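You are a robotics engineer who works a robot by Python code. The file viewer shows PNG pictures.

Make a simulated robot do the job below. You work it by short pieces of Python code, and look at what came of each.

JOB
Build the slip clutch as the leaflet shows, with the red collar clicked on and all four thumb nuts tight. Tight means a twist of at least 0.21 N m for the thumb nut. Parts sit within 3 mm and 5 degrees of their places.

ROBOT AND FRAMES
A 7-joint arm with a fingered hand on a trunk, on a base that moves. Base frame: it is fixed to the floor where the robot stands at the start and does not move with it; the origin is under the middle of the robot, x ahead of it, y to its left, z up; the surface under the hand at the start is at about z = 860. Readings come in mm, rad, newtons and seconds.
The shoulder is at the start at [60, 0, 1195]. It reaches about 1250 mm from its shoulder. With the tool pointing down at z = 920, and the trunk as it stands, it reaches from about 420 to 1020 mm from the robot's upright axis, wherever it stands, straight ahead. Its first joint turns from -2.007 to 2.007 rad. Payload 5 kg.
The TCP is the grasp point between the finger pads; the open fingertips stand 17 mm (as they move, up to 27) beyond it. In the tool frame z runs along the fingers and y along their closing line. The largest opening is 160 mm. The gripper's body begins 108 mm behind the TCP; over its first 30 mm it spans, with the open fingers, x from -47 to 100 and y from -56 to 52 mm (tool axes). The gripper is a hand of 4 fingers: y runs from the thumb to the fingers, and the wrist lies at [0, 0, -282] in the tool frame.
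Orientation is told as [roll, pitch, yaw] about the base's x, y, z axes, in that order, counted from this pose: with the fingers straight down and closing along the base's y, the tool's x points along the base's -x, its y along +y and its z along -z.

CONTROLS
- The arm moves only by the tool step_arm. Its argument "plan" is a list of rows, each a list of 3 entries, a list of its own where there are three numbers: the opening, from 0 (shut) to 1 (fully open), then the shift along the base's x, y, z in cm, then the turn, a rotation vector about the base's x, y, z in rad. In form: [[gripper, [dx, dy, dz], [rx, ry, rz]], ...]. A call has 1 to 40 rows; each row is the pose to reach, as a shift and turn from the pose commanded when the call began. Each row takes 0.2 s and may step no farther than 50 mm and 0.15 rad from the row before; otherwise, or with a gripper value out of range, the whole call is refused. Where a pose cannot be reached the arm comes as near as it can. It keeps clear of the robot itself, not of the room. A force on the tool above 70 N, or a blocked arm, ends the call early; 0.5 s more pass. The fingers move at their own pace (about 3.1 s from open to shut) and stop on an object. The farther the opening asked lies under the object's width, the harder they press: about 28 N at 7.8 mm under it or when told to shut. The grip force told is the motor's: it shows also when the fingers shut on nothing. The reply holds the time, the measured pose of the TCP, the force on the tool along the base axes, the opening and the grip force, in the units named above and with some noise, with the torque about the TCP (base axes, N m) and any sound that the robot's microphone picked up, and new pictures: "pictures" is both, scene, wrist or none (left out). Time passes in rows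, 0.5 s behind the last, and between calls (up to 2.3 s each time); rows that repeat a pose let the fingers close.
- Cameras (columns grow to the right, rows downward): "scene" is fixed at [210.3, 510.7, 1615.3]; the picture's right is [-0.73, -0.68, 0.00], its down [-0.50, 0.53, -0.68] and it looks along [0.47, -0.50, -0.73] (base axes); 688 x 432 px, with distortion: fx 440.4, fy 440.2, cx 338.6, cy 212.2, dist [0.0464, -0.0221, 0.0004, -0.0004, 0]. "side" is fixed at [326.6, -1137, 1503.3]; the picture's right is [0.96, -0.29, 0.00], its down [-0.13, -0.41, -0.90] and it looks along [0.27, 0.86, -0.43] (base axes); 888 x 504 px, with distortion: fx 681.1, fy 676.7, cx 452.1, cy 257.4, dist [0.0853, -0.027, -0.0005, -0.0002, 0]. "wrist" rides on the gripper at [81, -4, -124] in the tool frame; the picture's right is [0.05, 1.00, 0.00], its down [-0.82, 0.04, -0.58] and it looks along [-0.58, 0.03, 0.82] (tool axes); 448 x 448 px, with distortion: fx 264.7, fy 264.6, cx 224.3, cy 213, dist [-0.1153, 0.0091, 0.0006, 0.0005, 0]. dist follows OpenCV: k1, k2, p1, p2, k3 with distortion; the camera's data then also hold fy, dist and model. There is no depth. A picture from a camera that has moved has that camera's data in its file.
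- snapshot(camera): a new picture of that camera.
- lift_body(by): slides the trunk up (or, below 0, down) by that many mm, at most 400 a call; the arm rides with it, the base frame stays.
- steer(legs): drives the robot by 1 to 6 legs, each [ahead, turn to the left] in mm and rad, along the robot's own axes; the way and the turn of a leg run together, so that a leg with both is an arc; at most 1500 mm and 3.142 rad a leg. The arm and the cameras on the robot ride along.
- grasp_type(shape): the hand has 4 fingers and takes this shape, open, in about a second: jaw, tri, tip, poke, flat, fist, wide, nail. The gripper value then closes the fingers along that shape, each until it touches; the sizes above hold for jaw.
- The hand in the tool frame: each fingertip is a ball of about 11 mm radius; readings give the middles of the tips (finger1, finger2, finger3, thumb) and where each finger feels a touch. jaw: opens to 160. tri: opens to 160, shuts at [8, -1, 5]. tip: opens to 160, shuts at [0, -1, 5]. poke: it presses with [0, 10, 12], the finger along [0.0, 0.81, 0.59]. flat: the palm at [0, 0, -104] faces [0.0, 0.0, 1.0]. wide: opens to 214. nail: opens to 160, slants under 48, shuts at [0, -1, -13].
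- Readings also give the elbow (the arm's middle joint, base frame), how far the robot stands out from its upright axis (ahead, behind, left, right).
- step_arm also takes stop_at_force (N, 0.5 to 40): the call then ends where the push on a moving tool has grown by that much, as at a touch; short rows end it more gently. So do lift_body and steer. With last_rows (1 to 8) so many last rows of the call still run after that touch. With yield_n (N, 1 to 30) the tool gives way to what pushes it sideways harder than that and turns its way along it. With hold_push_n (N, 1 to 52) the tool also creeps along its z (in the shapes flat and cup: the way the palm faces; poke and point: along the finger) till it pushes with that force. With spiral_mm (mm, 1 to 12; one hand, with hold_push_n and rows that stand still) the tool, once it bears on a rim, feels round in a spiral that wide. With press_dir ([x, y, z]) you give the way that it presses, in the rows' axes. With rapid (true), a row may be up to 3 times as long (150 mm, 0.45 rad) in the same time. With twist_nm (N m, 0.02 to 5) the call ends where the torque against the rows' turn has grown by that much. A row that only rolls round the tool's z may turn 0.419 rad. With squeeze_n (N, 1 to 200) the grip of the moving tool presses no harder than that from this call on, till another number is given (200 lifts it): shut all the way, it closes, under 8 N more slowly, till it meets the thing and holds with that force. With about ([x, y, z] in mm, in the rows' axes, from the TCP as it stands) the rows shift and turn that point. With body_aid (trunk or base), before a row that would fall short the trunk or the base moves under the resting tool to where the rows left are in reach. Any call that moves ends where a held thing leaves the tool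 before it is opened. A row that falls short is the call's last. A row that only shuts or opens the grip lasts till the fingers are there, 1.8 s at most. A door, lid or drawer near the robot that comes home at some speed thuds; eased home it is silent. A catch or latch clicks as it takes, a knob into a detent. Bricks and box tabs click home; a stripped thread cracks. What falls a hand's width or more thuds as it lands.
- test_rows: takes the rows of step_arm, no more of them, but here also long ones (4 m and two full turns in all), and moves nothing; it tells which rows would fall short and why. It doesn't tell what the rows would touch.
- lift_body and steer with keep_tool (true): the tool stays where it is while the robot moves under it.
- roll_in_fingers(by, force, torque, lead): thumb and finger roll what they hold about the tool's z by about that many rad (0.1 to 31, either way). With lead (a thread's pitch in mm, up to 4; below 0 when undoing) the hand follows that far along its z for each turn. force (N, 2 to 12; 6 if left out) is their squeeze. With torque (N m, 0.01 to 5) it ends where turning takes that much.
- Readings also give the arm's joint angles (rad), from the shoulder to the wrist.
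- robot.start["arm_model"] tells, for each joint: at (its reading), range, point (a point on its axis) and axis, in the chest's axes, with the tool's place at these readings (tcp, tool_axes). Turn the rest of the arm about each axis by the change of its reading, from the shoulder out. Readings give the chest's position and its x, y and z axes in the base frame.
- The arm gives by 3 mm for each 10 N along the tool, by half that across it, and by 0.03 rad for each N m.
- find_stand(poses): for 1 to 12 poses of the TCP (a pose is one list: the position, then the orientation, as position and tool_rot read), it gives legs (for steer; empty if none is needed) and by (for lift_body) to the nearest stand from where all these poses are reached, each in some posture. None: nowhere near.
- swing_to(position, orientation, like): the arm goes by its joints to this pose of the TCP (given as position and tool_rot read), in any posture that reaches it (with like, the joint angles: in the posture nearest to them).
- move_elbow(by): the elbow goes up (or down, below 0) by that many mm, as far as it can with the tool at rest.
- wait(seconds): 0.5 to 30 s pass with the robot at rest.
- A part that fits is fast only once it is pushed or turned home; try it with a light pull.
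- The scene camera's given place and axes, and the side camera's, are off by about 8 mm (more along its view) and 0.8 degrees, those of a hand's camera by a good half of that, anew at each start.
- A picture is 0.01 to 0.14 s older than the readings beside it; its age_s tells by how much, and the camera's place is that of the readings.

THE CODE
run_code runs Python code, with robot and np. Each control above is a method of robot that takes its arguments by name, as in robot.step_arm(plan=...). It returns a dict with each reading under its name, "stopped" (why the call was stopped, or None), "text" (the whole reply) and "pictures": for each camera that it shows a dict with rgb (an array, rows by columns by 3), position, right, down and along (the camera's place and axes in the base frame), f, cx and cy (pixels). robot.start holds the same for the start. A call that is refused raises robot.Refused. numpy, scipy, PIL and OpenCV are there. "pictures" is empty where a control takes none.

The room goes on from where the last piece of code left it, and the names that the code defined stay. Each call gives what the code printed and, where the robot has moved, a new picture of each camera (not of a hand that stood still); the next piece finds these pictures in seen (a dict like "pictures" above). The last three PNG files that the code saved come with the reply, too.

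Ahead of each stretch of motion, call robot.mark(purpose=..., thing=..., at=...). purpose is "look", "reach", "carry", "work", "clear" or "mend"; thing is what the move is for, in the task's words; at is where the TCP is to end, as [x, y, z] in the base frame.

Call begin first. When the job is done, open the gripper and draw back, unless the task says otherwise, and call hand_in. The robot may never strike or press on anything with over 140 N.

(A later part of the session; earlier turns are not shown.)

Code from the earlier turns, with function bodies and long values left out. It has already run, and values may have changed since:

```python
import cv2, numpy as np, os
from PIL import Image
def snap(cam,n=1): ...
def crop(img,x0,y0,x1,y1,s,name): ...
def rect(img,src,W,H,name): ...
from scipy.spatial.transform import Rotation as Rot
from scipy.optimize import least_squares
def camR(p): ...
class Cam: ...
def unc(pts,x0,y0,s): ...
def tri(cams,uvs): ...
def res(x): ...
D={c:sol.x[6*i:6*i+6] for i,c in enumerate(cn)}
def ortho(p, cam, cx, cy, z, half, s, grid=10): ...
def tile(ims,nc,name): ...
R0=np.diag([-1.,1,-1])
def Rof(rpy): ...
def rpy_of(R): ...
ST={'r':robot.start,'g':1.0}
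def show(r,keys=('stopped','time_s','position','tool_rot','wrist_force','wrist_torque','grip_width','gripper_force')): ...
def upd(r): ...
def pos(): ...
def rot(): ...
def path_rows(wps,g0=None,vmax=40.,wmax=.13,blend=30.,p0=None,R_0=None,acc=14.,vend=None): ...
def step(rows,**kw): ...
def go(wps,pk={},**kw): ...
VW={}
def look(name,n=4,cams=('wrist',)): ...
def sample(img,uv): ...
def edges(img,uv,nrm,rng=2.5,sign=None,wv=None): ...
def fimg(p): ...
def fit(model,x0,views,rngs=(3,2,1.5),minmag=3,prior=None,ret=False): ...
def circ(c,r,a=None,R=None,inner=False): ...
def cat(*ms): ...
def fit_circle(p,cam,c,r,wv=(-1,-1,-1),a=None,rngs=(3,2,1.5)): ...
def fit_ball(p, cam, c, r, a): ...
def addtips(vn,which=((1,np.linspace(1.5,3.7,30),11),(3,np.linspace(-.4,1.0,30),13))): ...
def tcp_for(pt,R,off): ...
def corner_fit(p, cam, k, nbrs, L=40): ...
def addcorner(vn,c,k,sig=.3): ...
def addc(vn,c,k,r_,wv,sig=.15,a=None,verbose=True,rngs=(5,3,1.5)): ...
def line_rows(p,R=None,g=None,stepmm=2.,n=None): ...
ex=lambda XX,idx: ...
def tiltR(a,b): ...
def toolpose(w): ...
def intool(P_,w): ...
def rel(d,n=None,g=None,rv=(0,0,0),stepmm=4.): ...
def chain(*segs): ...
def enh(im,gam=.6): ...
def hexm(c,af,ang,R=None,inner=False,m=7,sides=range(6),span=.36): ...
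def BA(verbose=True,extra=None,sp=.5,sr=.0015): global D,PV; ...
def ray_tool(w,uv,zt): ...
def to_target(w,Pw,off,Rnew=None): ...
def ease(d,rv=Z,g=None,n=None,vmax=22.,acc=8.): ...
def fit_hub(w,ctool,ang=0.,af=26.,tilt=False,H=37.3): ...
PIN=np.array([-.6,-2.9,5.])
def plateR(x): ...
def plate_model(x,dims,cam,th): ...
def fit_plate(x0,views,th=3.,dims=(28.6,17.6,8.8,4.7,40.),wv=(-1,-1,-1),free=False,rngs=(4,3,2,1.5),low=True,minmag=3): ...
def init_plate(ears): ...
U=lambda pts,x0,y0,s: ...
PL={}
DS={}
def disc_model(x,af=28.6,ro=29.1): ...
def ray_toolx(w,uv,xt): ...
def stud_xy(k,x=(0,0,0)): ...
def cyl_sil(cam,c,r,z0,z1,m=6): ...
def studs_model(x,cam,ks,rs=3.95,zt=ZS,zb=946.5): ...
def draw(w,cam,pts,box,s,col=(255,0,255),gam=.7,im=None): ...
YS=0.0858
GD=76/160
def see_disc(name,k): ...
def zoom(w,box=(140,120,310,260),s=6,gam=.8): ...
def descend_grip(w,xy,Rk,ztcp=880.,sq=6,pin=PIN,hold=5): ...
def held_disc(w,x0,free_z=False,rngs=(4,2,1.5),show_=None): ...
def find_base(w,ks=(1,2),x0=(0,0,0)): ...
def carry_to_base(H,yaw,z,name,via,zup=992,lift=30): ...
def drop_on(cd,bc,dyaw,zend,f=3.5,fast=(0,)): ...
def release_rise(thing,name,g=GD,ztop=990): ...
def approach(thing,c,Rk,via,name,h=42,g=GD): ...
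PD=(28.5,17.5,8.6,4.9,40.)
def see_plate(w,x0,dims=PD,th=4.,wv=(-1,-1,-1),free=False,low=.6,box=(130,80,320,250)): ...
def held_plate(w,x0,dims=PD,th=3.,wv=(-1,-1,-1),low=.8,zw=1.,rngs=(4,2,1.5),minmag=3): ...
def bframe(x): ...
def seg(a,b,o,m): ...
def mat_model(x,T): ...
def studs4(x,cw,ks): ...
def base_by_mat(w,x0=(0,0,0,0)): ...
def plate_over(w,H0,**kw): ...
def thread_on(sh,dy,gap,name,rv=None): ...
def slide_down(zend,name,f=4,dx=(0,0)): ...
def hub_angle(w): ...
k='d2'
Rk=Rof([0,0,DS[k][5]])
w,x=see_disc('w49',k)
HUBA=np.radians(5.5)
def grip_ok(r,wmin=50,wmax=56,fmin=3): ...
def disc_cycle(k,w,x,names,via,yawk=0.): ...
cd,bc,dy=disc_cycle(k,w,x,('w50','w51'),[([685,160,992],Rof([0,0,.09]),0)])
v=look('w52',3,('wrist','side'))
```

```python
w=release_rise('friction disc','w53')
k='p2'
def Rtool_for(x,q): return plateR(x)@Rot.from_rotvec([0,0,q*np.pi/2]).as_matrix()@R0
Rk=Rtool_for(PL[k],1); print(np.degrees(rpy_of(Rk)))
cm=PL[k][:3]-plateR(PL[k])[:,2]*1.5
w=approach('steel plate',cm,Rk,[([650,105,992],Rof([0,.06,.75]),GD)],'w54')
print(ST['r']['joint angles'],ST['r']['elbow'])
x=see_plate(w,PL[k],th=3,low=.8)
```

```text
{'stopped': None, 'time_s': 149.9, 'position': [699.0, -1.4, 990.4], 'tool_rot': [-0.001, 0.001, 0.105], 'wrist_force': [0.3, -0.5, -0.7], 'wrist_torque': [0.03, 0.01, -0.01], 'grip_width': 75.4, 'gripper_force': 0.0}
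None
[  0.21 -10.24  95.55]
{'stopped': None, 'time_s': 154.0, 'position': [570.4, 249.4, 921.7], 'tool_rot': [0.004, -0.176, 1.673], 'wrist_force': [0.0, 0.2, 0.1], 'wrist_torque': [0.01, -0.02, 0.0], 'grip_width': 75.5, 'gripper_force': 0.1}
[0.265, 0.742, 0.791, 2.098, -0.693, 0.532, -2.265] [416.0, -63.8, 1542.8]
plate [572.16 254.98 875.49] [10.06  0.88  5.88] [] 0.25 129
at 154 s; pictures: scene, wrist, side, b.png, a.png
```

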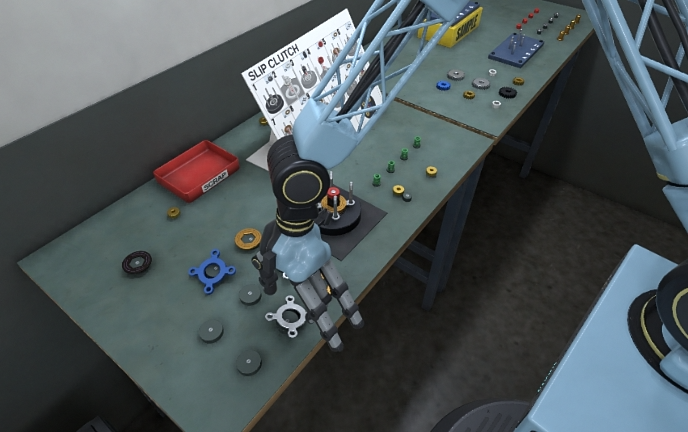

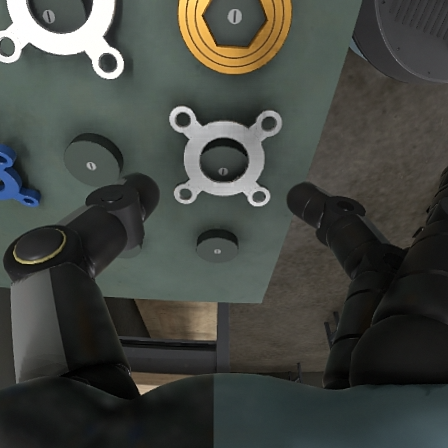

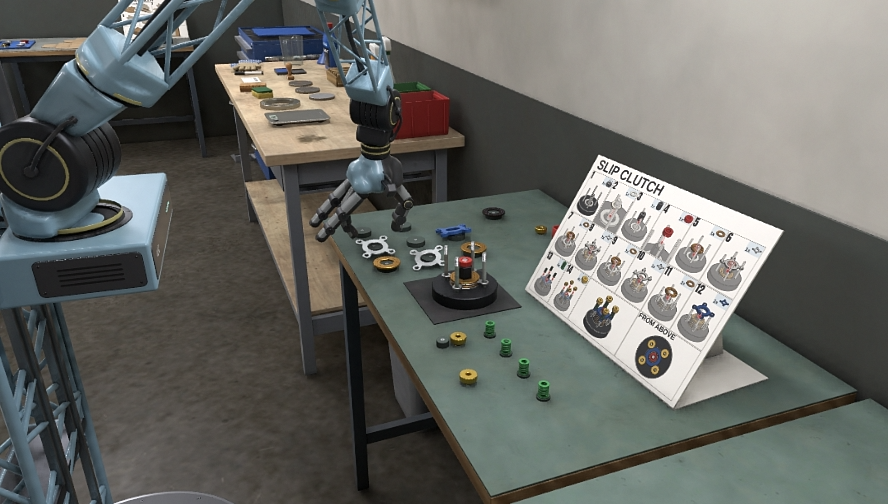

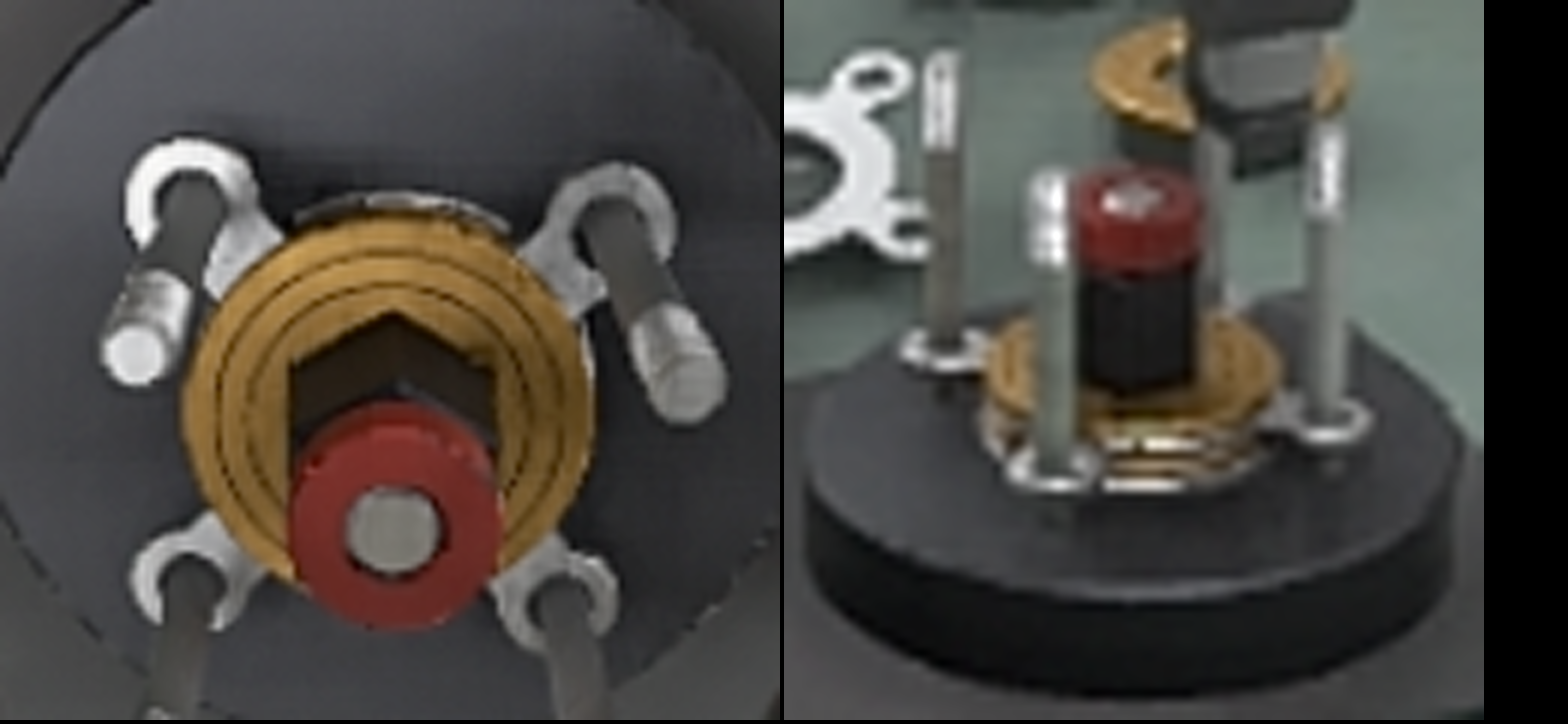

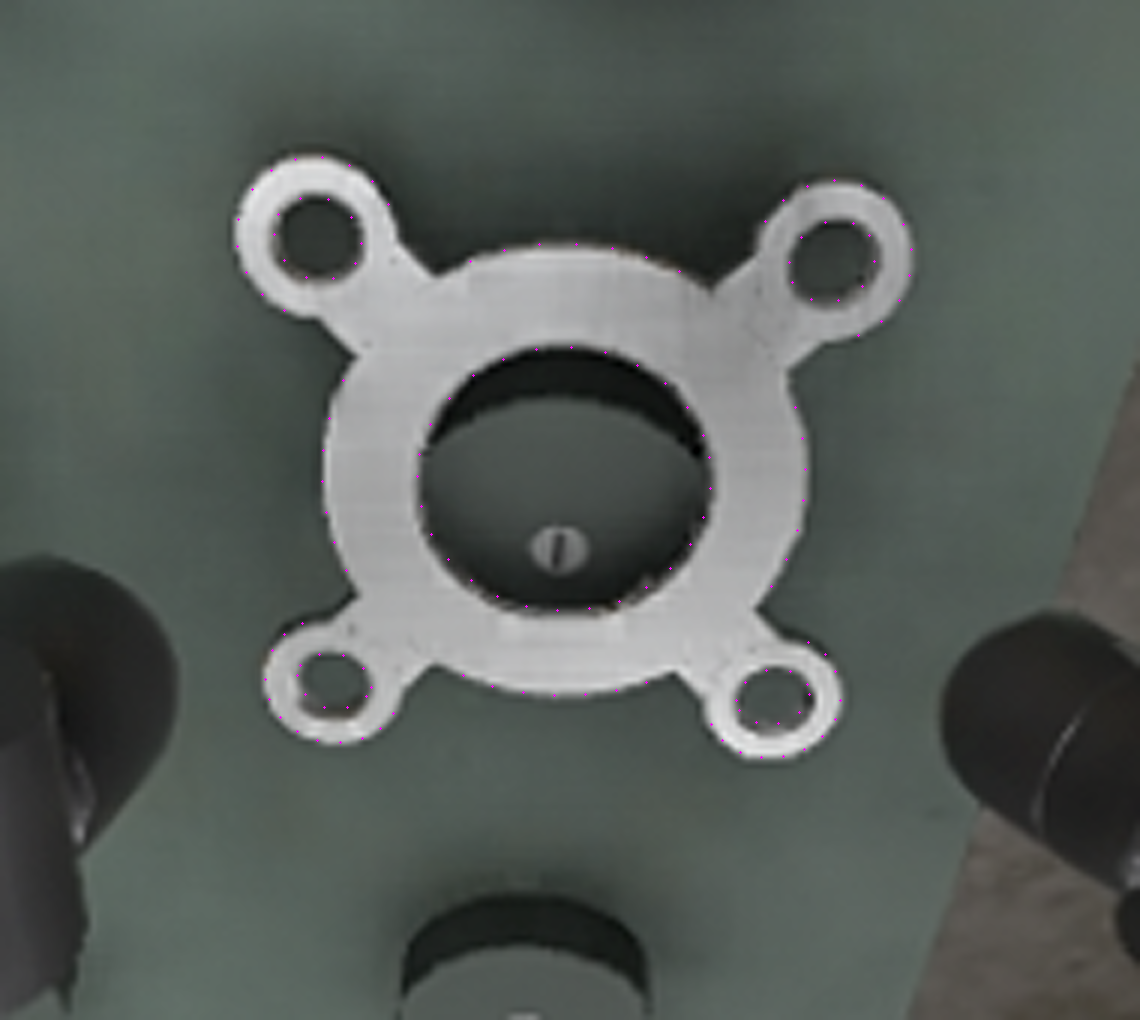

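```python
def plate_grip(w,x,q,ztcp,name,sq=7,th=3.,Rk=None,**kw):
    Rk=Rtool_for(x,q) if Rk is None else Rk; cm=x[:3]-plateR(x)[:,2]*th/2
    p_,R_=toolpose(w); d,rv=to_target(w,cm,PIN,Rk); print('natural z',p_[2]+d[2]); d[2]=ztcp-(p_[2]+pos()[2])/2; print('move',d,rv)
    rows=ease(d,rv,acc=7); e=rows[-1]; rows+=[e]+[[0,e[1],e[2]]]*5
    r=step(rows,squeeze_n=sq); show(r); print(r['fingertips'],r.get('touch'))
    w=look(name,3,('wrist','side'))['wrist']; p_,R_=toolpose(w)
    Rrel=(R_@R0).T@plateR(x)@Rot.from_rotvec([0,0,q*np.pi/2]).as_matrix(); e_=Rot.from_matrix(Rrel).as_rotvec()
    H0,Rp,cp,pts=held_plate(w,np.r_[intool(x[:3],w),e_],zw=.3,th=th,rngs=(6,4,2,1.5),**kw)
    Image.fromarray(draw(w,Cam(w,D['wrist']),pts,np.array([140,110,310,270]),6)).save('a.png')
    return r,H0
r,H0=plate_grip(w,x,1,880.6,'w55')
```

```text
natural z 878.8265666593471
move [ -1.05   3.47 -40.71] [ 0.   -0.01  0.  ]
{'stopped': None, 'time_s': 157.3, 'position': [570.1, 253.1, 882.3], 'tool_rot': [-0.001, -0.181, 1.672], 'wrist_force': [0.2, -0.1, 1.1], 'wrist_torque': [0.02, 0.0, -0.03], 'grip_width': 52.2, 'gripper_force': 7.0}
[[30.3, 99.9, 1.3], [-0.2, 36.2, 5.7], [-30.5, 100.1, 1.6], [-0.1, -39.0, 4.3]] [None, [0.0, 27.8, 7.2], None, [0.1, -28.8, 7.1]]
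held [-0.15 -2.36  5.89] [-0.39 -0.63  0.08] 0.28 125
at 157 s; pictures: scene, wrist, side, a.png
```

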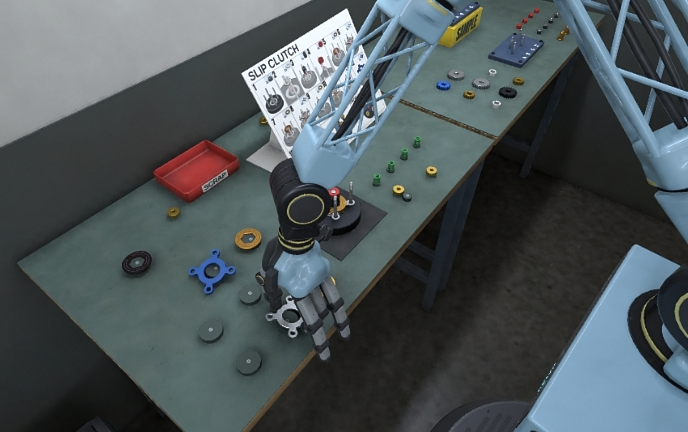

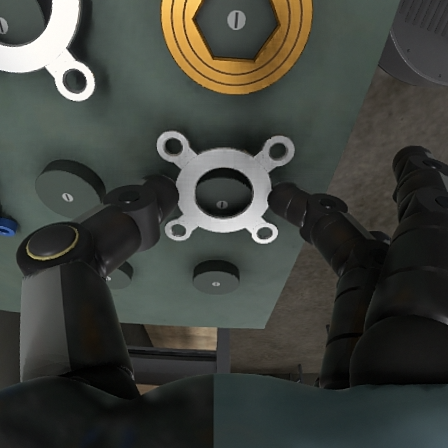

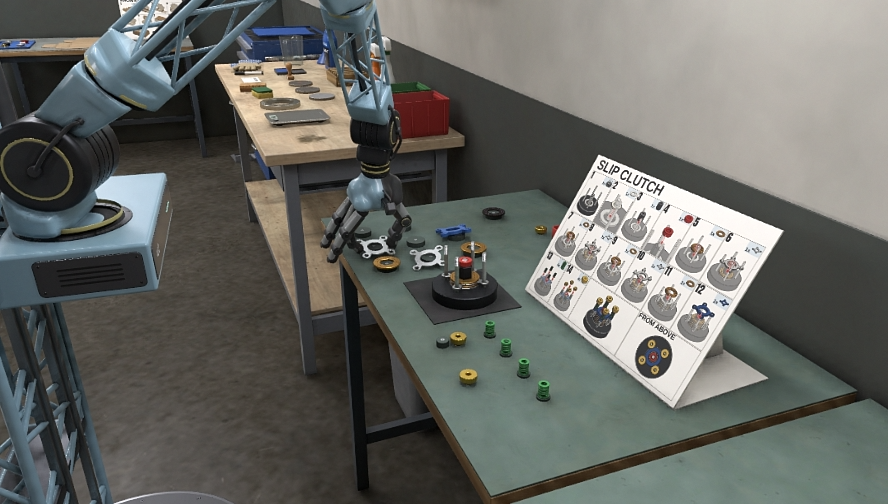

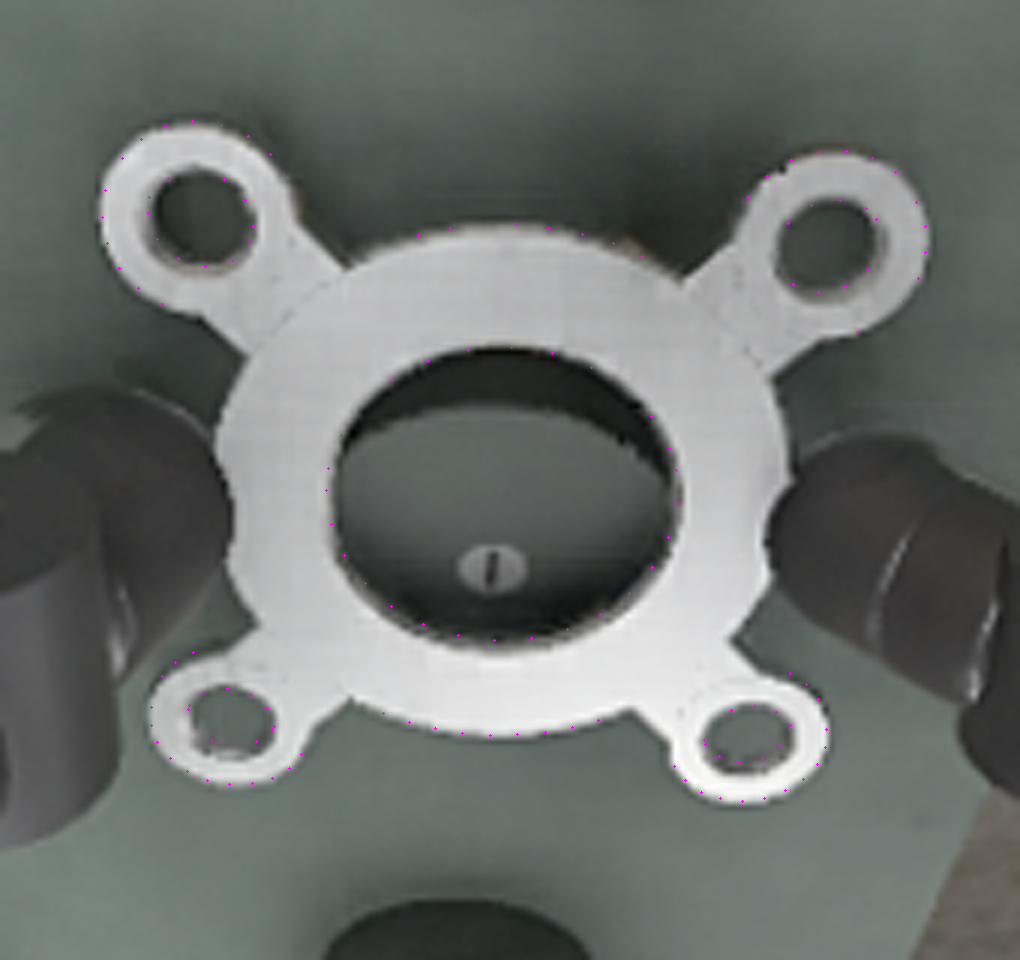

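```python
def Rlevel(H): return Rot.from_rotvec([0,0,YS]).as_matrix()@(Rot.from_rotvec([H[3],H[4],0]).as_matrix()@Rot.from_rotvec([0,0,H[5]]).as_matrix()).T@R0
grip_ok(r)
robot.mark(purpose='carry',thing='steel plate',at=[701,0,912])
w=carry_to_base(H0,YS-H0[5],977,'w56',[([630,150,990],Rof([0,-.09,.9]),0)],zup=997,lift=34)
H,sh,dy,gap=plate_over(w,H0,zw=.3)
crop(VW['w56']['side']['rgb'],425,200,510,300,10,'b.png')
```

```text
{'stopped': 'stopped in row 13: the held thing left the tool; the commanded pose is now the measured one', 'time_s': 160.2, 'position': [654.8, 100.5, 993.6], 'tool_rot': [0.009, -0.061, 0.62], 'wrist_force': [-0.5, 0.1, 0.2], 'wrist_torque': [0.0, 0.02, 0.0], 'grip_width': 32.5, 'gripper_force': 0.0}
Traceback (most recent call last):
  File "code66", line 5, in <module>
    w=carry_to_base(H0,YS-H0[5],977,'w56',[([630,150,990],Rof([0,-.09,.9]),0)],zup=997,lift=34)
  File "code53", line 28, in carry_to_base
    if r['stopped']: show(r); raise Exception(r['stopped'])
                              ^^^^^^^^^^^^^^^^^^^^^^^^^^^^^
Exception: stopped in row 13: the held thing left the tool; the commanded pose is now the measured one
at 160 s; pictures: scene, wrist, side
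```

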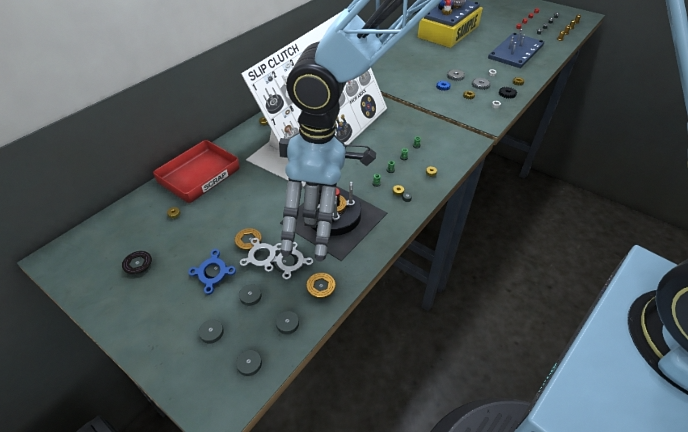

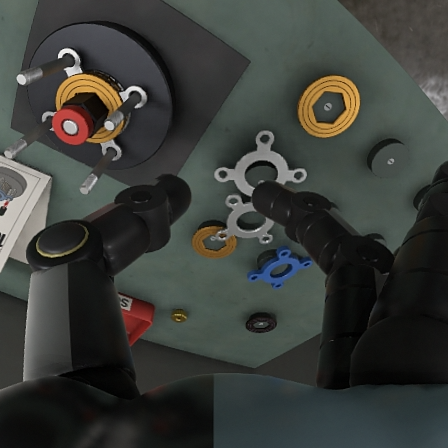

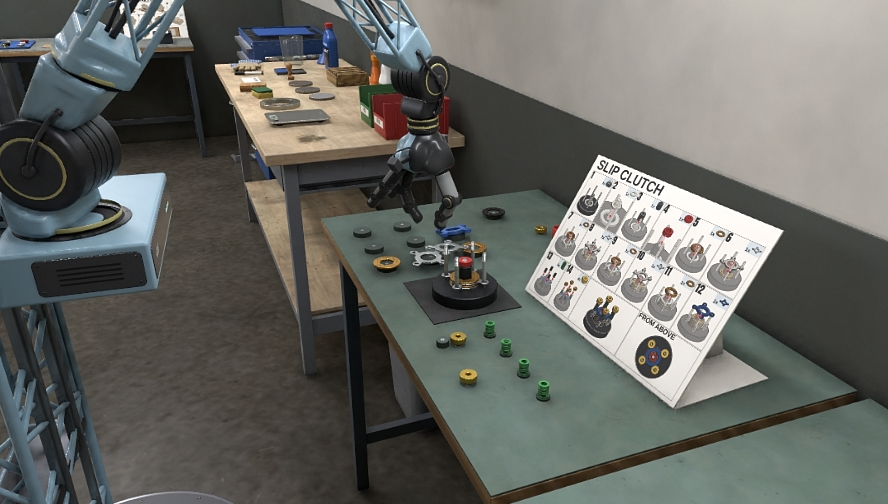

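```python
print(ST['r']['text'])
v=look('w57',6,('wrist','side','scene'))
crop(enh(v['wrist']['rgb'],.8),170,110,330,300,6,'a.png'); crop(v['scene']['rgb'],215,215,325,295,10,'b.png'); crop(v['side']['rgb'],395,220,505,285,10,'c.png')
```

```text
time_s: 160.2
position: [654.8, 100.5, 993.6]
tool_rot: [0.009, -0.061, 0.62]
wrist_force: [-0.5, 0.1, 0.2]
wrist_torque: [0.0, 0.02, 0.0]
grip_width: 32.5
gripper_force: 0.0
shape: tip
fingertips: [[30.0, 123.1, -13.2], [0.3, 25.4, 5.9], [-29.9, 123.1, -13.9], [-0.4, -30.3, 4.3]]
joint angles: [0.298, 0.559, 0.56, 1.997, -0.424, 0.648, -1.67]
elbow: [347.6, -63.1, 1598.4]
joints allow a turn about the tool's z of: [5.934, -1.92]
trunk travel left (down, up): [-550.0, 440.0]
robot x, y, heading: [-0.3, -1.0, 0.004]
stands out: [713.0, 310.0, 350.0, 350.0]
chest position: [1.1, -1.4, 1194.6]
chest axes: [[1.0, 0.0001, -0.0003], [-0.0001, 1.0, 0.0001], [0.0003, -0.0001, 1.0]]
heard: thud
stopped in row 13: the held thing left the tool; the commanded pose is now the measured one
at 161 s; pictures: a.png, b.png, c.png
```

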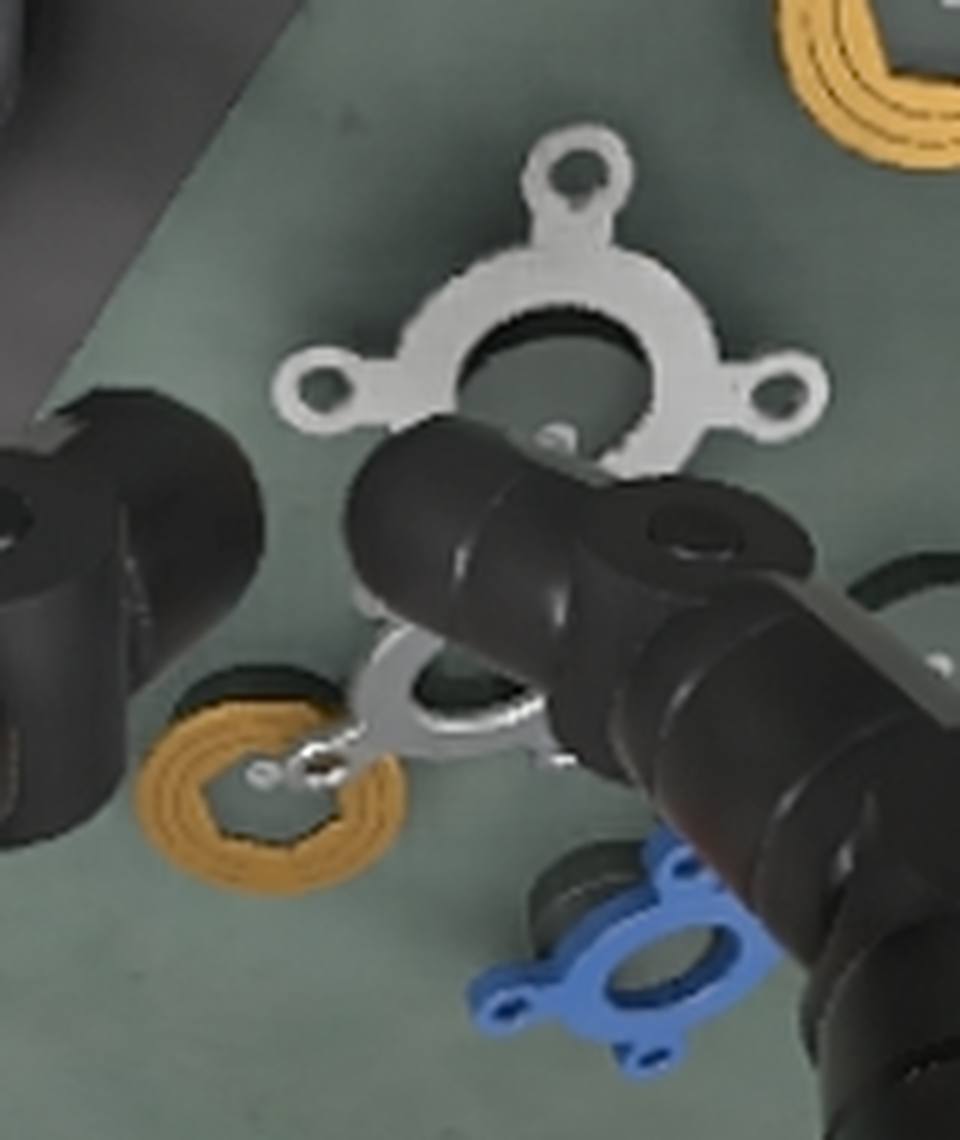

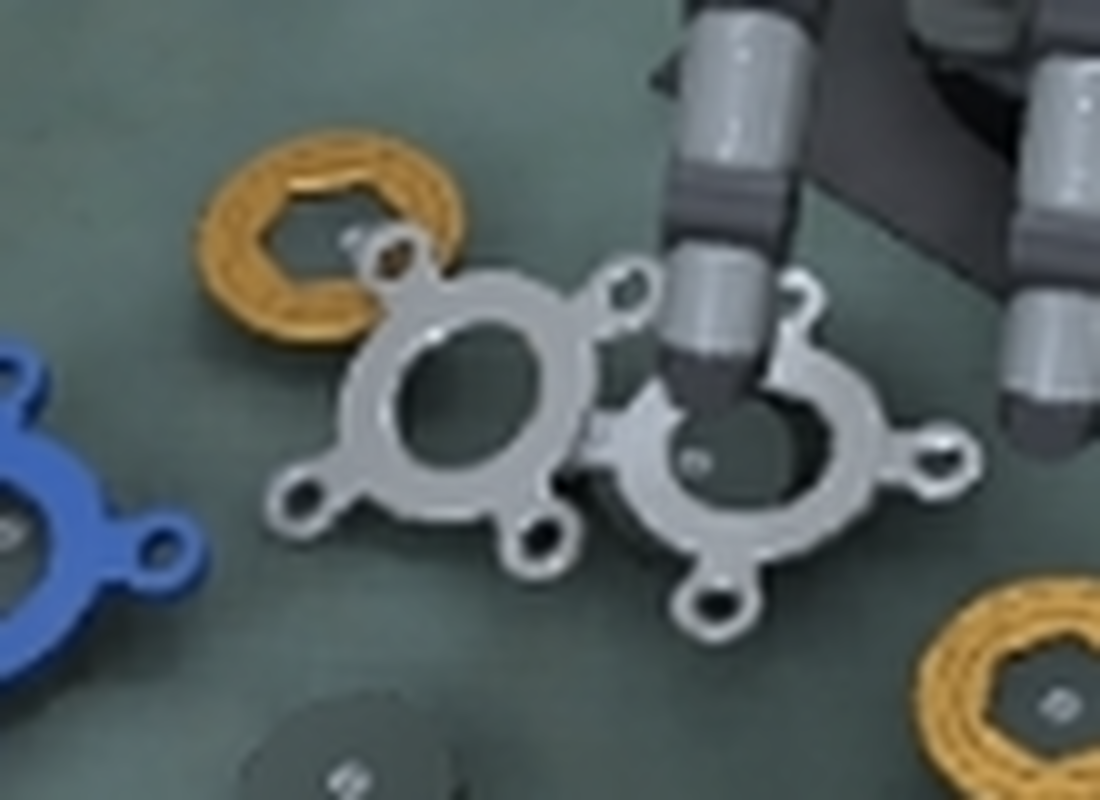

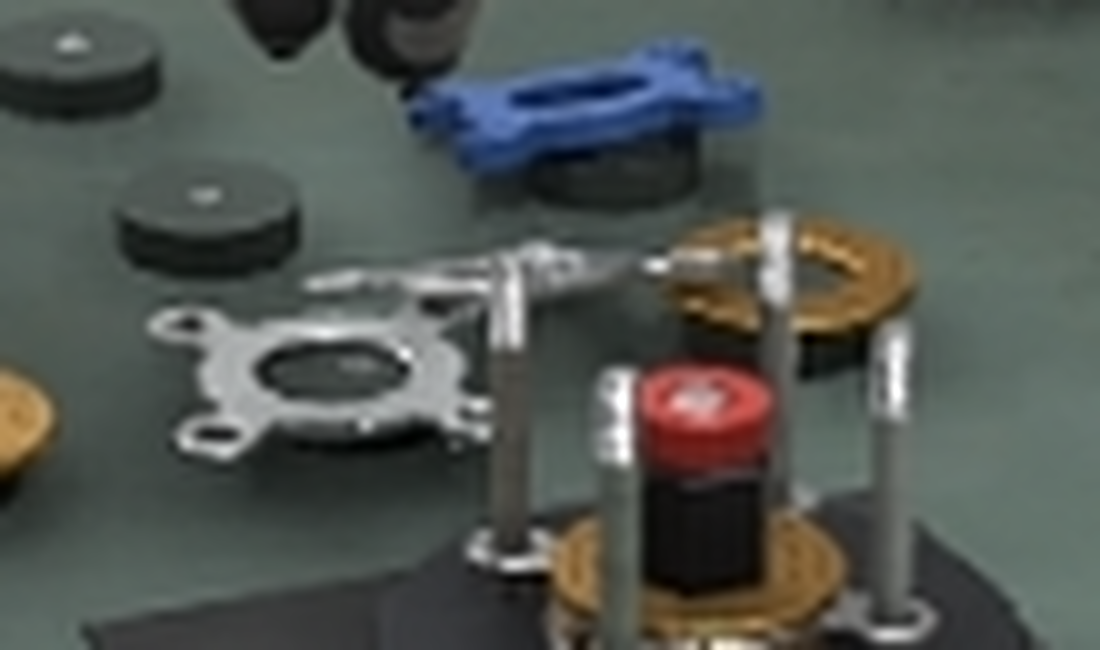

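```python
v=VW['w57']; Cs=Cam(v['scene'],D['scene']); Cd=Cam(v['side'],D['side']); Cw=Cam(v['wrist'],D['wrist'])
print(list(seen.keys()))
ws=seen['wrist']; Cws=Cam(ws,D['wrist'])
E2=[(Cs,U([(394,259),(629,291),(540,538),(303,500)],215,215,10)),(Cw,U([(321,765)],170,110,6)),(Cws,np.array([[231.5,203.5],[266.5,239.5]]))]
best=None
for yaw in (0,.4,.8,1.2):
    s=least_squares(init_plate(E2),np.r_[727,195,876,-.2,0,yaw])
    if best is None or s.cost<best.cost: best=s
x0=best.x; print(x0[:3],np.degrees(x0[3:]),best.cost)
x,e,n=fit_plate(x0,[(fimg(v['scene']),Cs),(fimg(ws),Cws)],th=2.5,dims=PD,rngs=(2,1.5,1.5),low=.7); print(x[:3],np.degrees(x[3:]),e,n); PL['p2']=x
E1=[(Cs,U([(941,460),(716,603)],215,215,10)),(Cw,U([(578,176),(323,388),(779,396)],170,110,6))]
s=least_squares(init_plate(E1),np.r_[670,162,876,0,0,-.14]); print(s.x[:3],np.degrees(s.x[3:]),s.cost)
x,e,n=fit_plate(s.x,[(fimg(v['scene']),Cs),(fimg(v['wrist']),Cw)],th=2.5,dims=PD,rngs=(2,1.5,1.5),low=.7); print(x[:3],np.degrees(x[3:]),e,n); PL['p1']=x
f=lambda x,i:(*disc_model(x),(-1,0,1))
x,e,n=fit(f,[784,183,875.1,0,0,np.radians(-30)],[(fimg(v['scene']),Cs),(fimg(v['wrist']),Cw)],(3,2,1.5)); print('d1',x[:3],np.degrees(x[3:]),e); 
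def ears(x): R=plateR(x); return np.array([x[:3]+R@np.array([np.cos(np.pi/4+k*np.pi/2),np.sin(np.pi/4+k*np.pi/2),0])*40 for k in range(4)])
def rims(x): R=plateR(x); return np.array([x[:3]+R@np.array([np.cos(k*np.pi/2),np.sin(k*np.pi/2),0])*28.5 for k in range(4)])
for k in ('p2','p1','pb'): print(k,'ears',ears(PL[k]).round(1).tolist(),'rims',rims(PL[k]).round(1).tolist())
pts=np.concatenate([plate_model(PL[k],PD,Cs,2.5)[0] for k in ('p1','p2')]+[disc_model(x)[0]])
tile([draw(v['scene'],Cs,pts,np.array([215,215,325,295]),9),draw(v['side'],Cd,pts,np.array([395,220,505,285]),9)],1,'a.png')
Image.fromarray(draw(ws,Cws,pts,np.array([180,120,320,290]),6)).save('b.png')
Image.fromarray(ortho(v['scene'],Cs,715,210,875,140,4,20)).save('c.png')
```

```text
['scene', 'wrist', 'side']
[727.06 194.76 877.96] [-8.67 -0.88 29.44] 7.248437626259635
[727.25 193.88 877.72] [-6.91  0.01 26.34] 0.27576648088752376 208
[671.46 162.96 876.55] [-0.24  0.58 -7.56] 0.044172634884514166
[671.47 163.17 877.29] [-0.27  0.03 -7.5 ] 0.13581104251865694 228
d1 [782.23 185.3  876.2 ] [ -0.37  -0.31 -13.76] 0.18615053617393484
p2 ears [[740.1, 231.5, 873.2], [689.4, 206.6, 876.2], [714.5, 156.3, 882.3], [765.1, 181.2, 879.3]] rims [[752.8, 206.4, 876.2], [714.6, 219.2, 874.7], [701.7, 181.3, 879.2], [739.9, 168.5, 880.8]]
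p1 ears [[703.2, 187.5, 877.2], [647.1, 194.9, 877.2], [639.7, 138.8, 877.4], [695.8, 131.4, 877.4]] rims [[699.7, 159.4, 877.3], [675.2, 191.4, 877.2], [643.2, 166.9, 877.3], [667.7, 134.9, 877.4]]
pb ears [[796.6, 317.3, 875.7], [740.4, 320.1, 869.9], [736.3, 265.1, 882.6], [792.5, 262.3, 888.4]] rims [[794.8, 289.8, 882.0], [768.5, 318.9, 872.7], [738.1, 292.6, 876.2], [764.4, 263.5, 885.5]]
at 161 s; pictures: a.png, b.png, c.png
```

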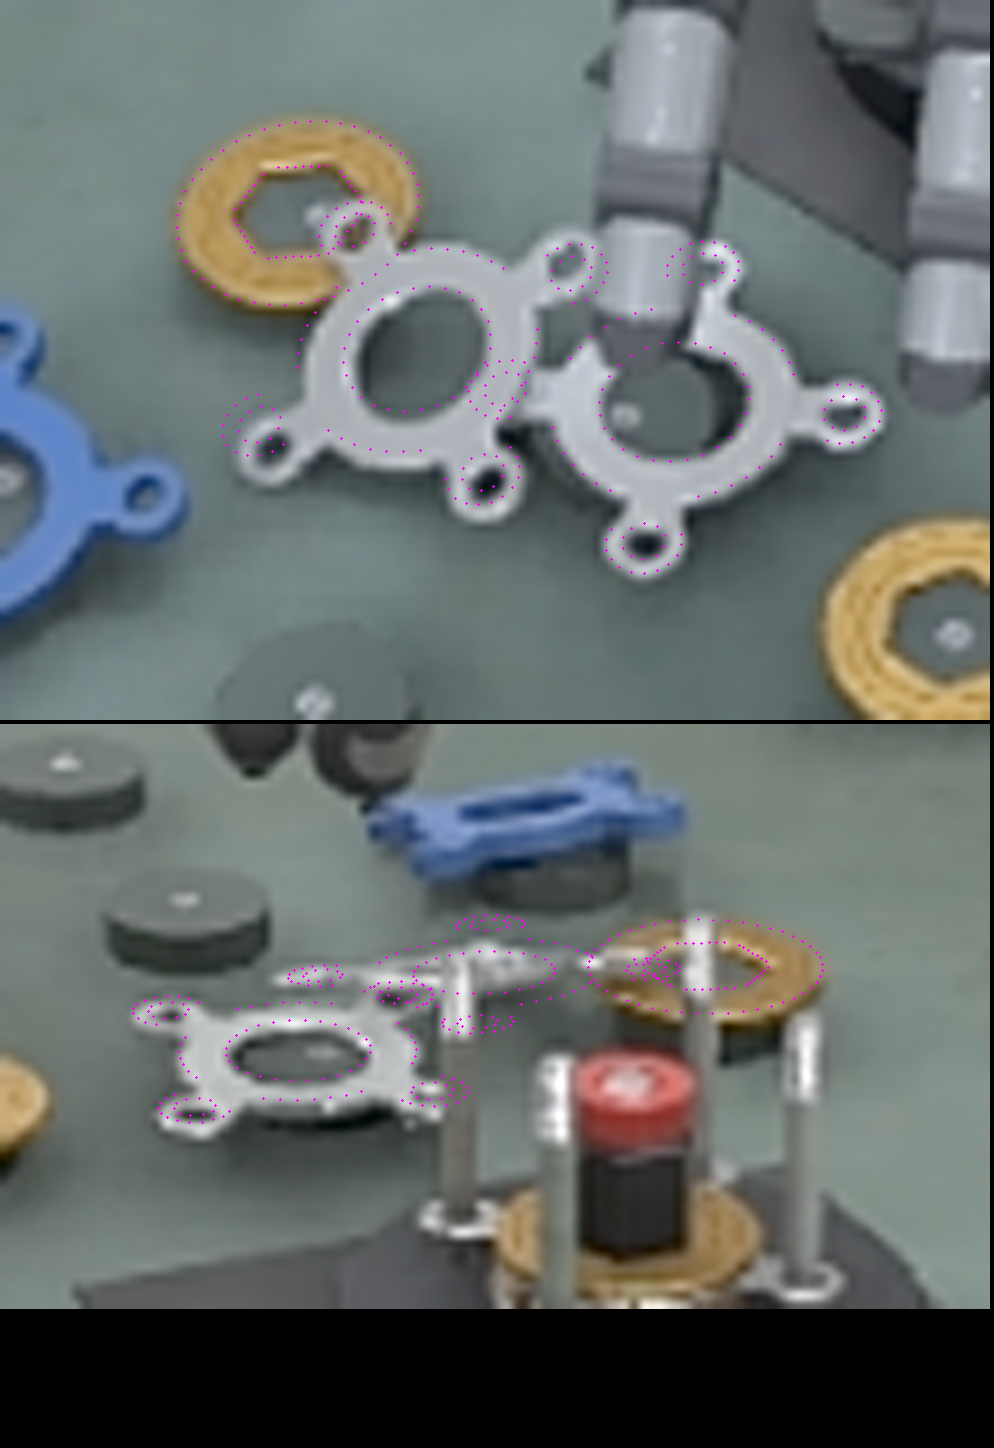

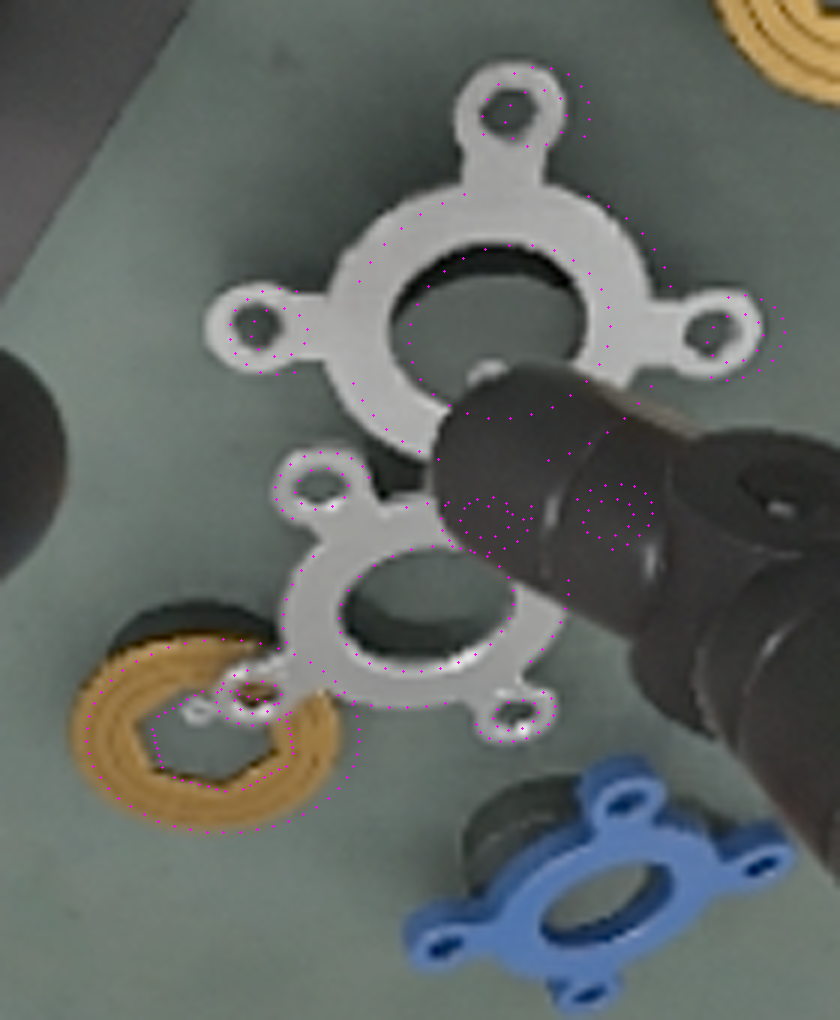

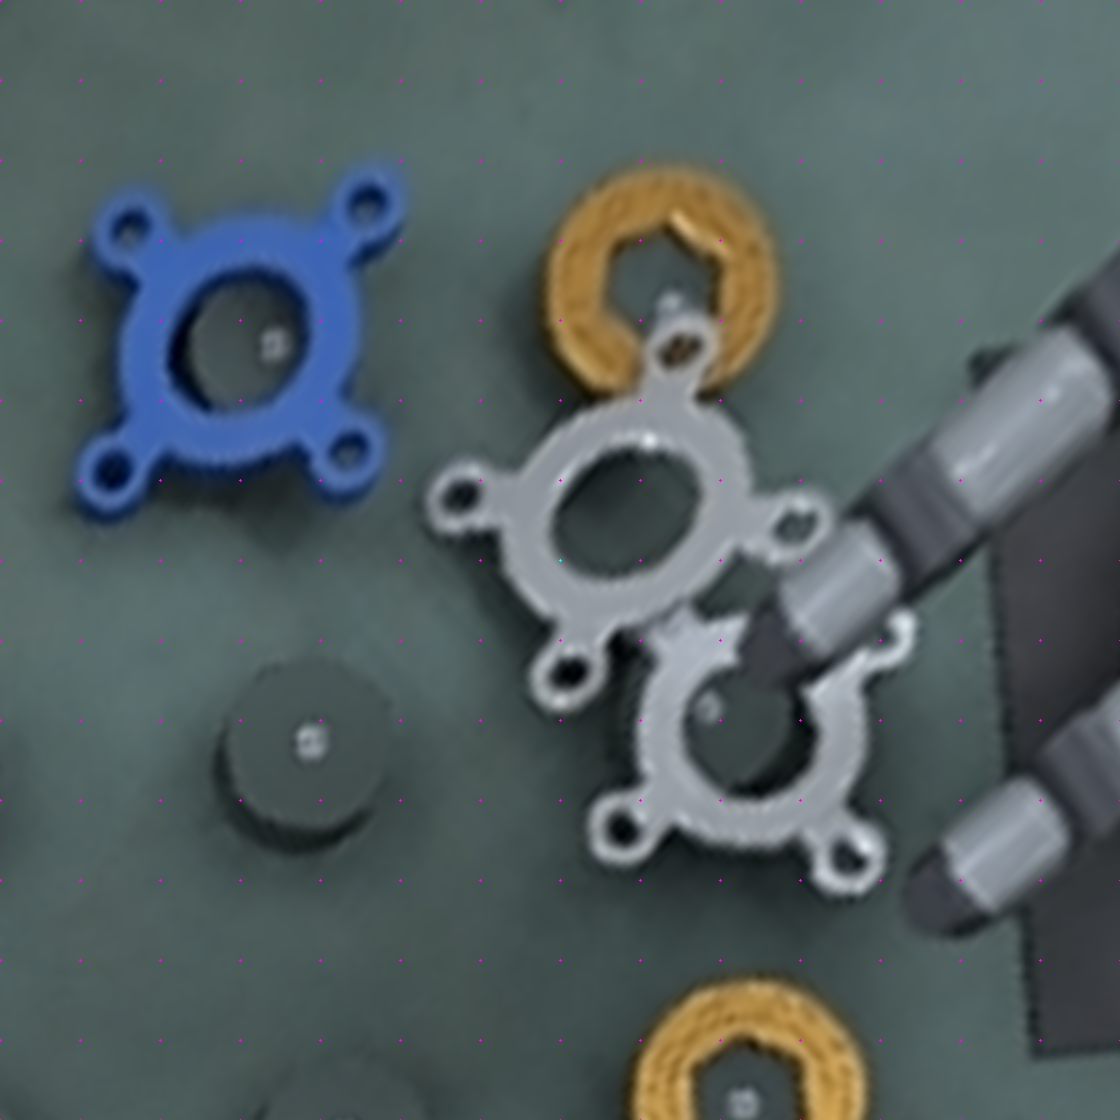

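```python
E2=[(Cs,U([(394,259),(629,291),(540,538),(303,500)],215,215,10)),(Cw,U([(321,765)],170,110,6)),(Cd,U([(340,281),(690,263)],395,220,10))]
s=least_squares(init_plate(E2),np.r_[727,195,876,-.4,0,.5]); x0=s.x; print(x0[:3],np.degrees(x0[3:]),s.cost)
x,e,n=fit_plate(x0,[(fimg(v['scene']),Cs)],th=2.5,dims=PD,rngs=(2,1.5,1.5),low=.7); print(x[:3],np.degrees(x[3:]),e,n)
PL['p2']=x0
for k in ('p2',): print(k,'ears',ears(PL[k]).round(1).tolist(),'rims',rims(PL[k]).round(1).tolist())
pts=np.concatenate([plate_model(PL[k],PD,Cs,2.5)[0] for k in ('p1','p2')])
tile([draw(v['scene'],Cs,pts,np.array([215,215,325,295]),9),draw(v['side'],Cd,pts,np.array([395,220,505,285]),9)],1,'a.png')
Image.fromarray(draw(v['wrist'],Cw,pts,np.array([180,120,320,290]),6)).save('b.png')
```

```text
[723.75 195.63 879.23] [-19.5    1.57  26.  ] 0.8438401739116406
[723.38 196.2  880.94] [-19.52   2.11  25.85] 0.11531487690034063 144
p2 ears [[736.6, 231.2, 866.3], [685.9, 208.1, 875.9], [710.9, 160.0, 892.2], [761.6, 183.2, 882.6]] rims [[749.3, 207.3, 874.4], [711.1, 219.8, 871.0], [698.2, 184.0, 884.1], [736.4, 171.4, 887.4]]
at 161 s; pictures: a.png, b.png
```

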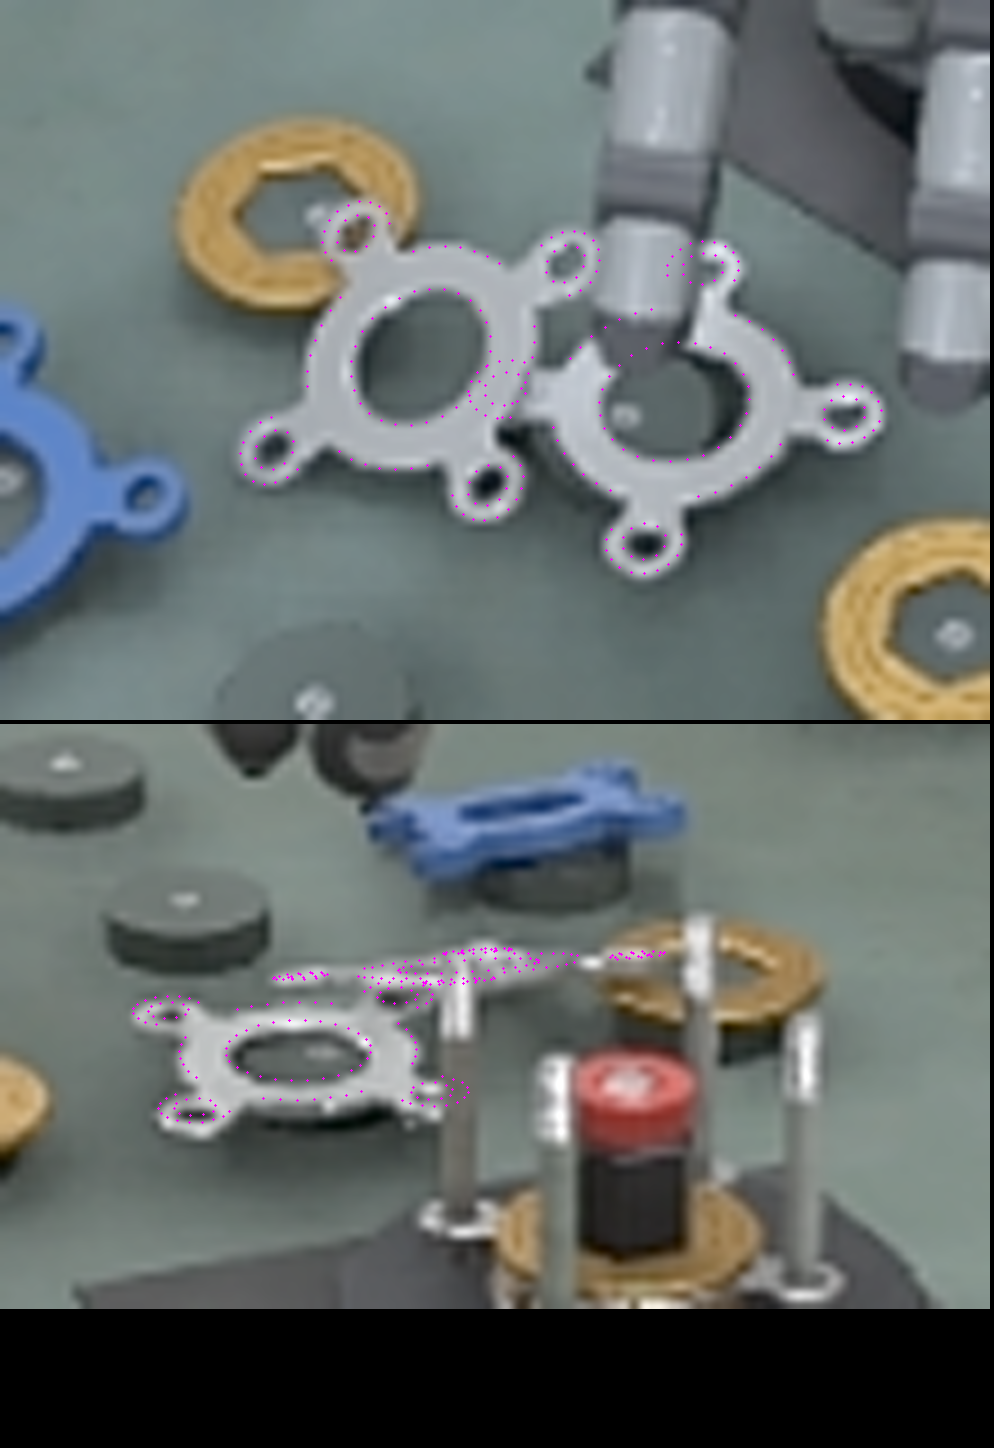

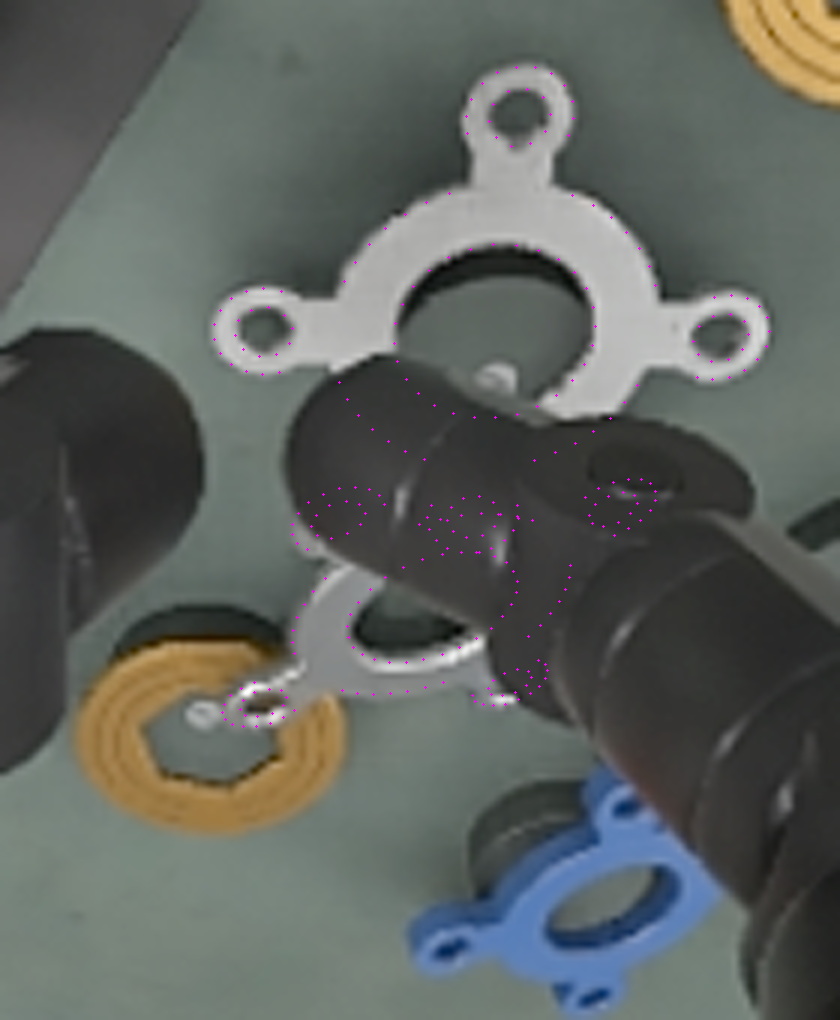

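```python
def ringpinch(x,droll=np.radians(5.2),th=2.5):
    Rp=plateR(x); Rk=Rp@Rot.from_rotvec([droll,0,0]).as_matrix()@R0
    M=x[:3]-Rp[:,2]*th/2-23*Rp[:,1]
    return Rk,M
Rk,M=ringpinch(PL['p2']); print(np.degrees(rpy_of(Rk)),M)
tcpg=tcp_for(M,Rk,PIN)
for t in ([30,123,-14],[-30,123,-14],[30,105,0],[-30,105,0],[0,18,5.8],[0,-26,4.2]): print(t,tcpg+Rk@np.array(t))
robot.mark(purpose='mend',thing='steel plate',at=list(tcpg))
tg=tcpg-Rk[:,2]*48
g=20/160
r=go([(tg,Rk,g)],pk=dict(g0=g,vmax=30,acc=10))
r=upd(robot.wait(seconds=0.5)); show(r); print(tg,r['fingertips'])
w=look('w58',5,('wrist','side','scene'))['wrist']
x=see_plate(w,PL['p2'],th=2.5,low=.8,box=(160,80,350,250))
```

```text
[-11.81   9.81  24.53] [733.89 175.68 884.68]
[30, 123, -14] [652.57 278.3  882.84]
[-30, 123, -14] [706.36 302.85 872.61]
[30, 105, 0] [659.52 258.96 872.96]
[-30, 105, 0] [713.31 283.5  862.73]
[0, 18, 5.8] [724.14 193.53 879.79]
[0, -26, 4.2] [743.53 155.4  890.21]
{'stopped': None, 'time_s': 163.6, 'position': [735.4, 192.1, 935.3], 'tool_rot': [-0.209, 0.172, 0.429], 'wrist_force': [0.9, 0.2, -0.3], 'wrist_torque': [-0.01, -0.03, -0.01], 'grip_width': 19.7, 'gripper_force': 0.1}
[735.63 191.51 935.32] [[30.0, 122.9, -14.8], [0.2, 20.3, 6.2], [-29.9, 123.1, -13.9], [0.4, -23.0, 3.8]]
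plate [724.76 197.44 878.7 ] [-18.81   1.43  26.21] [] 0.2 112
at 164 s; pictures: scene, wrist, side, a.png
```

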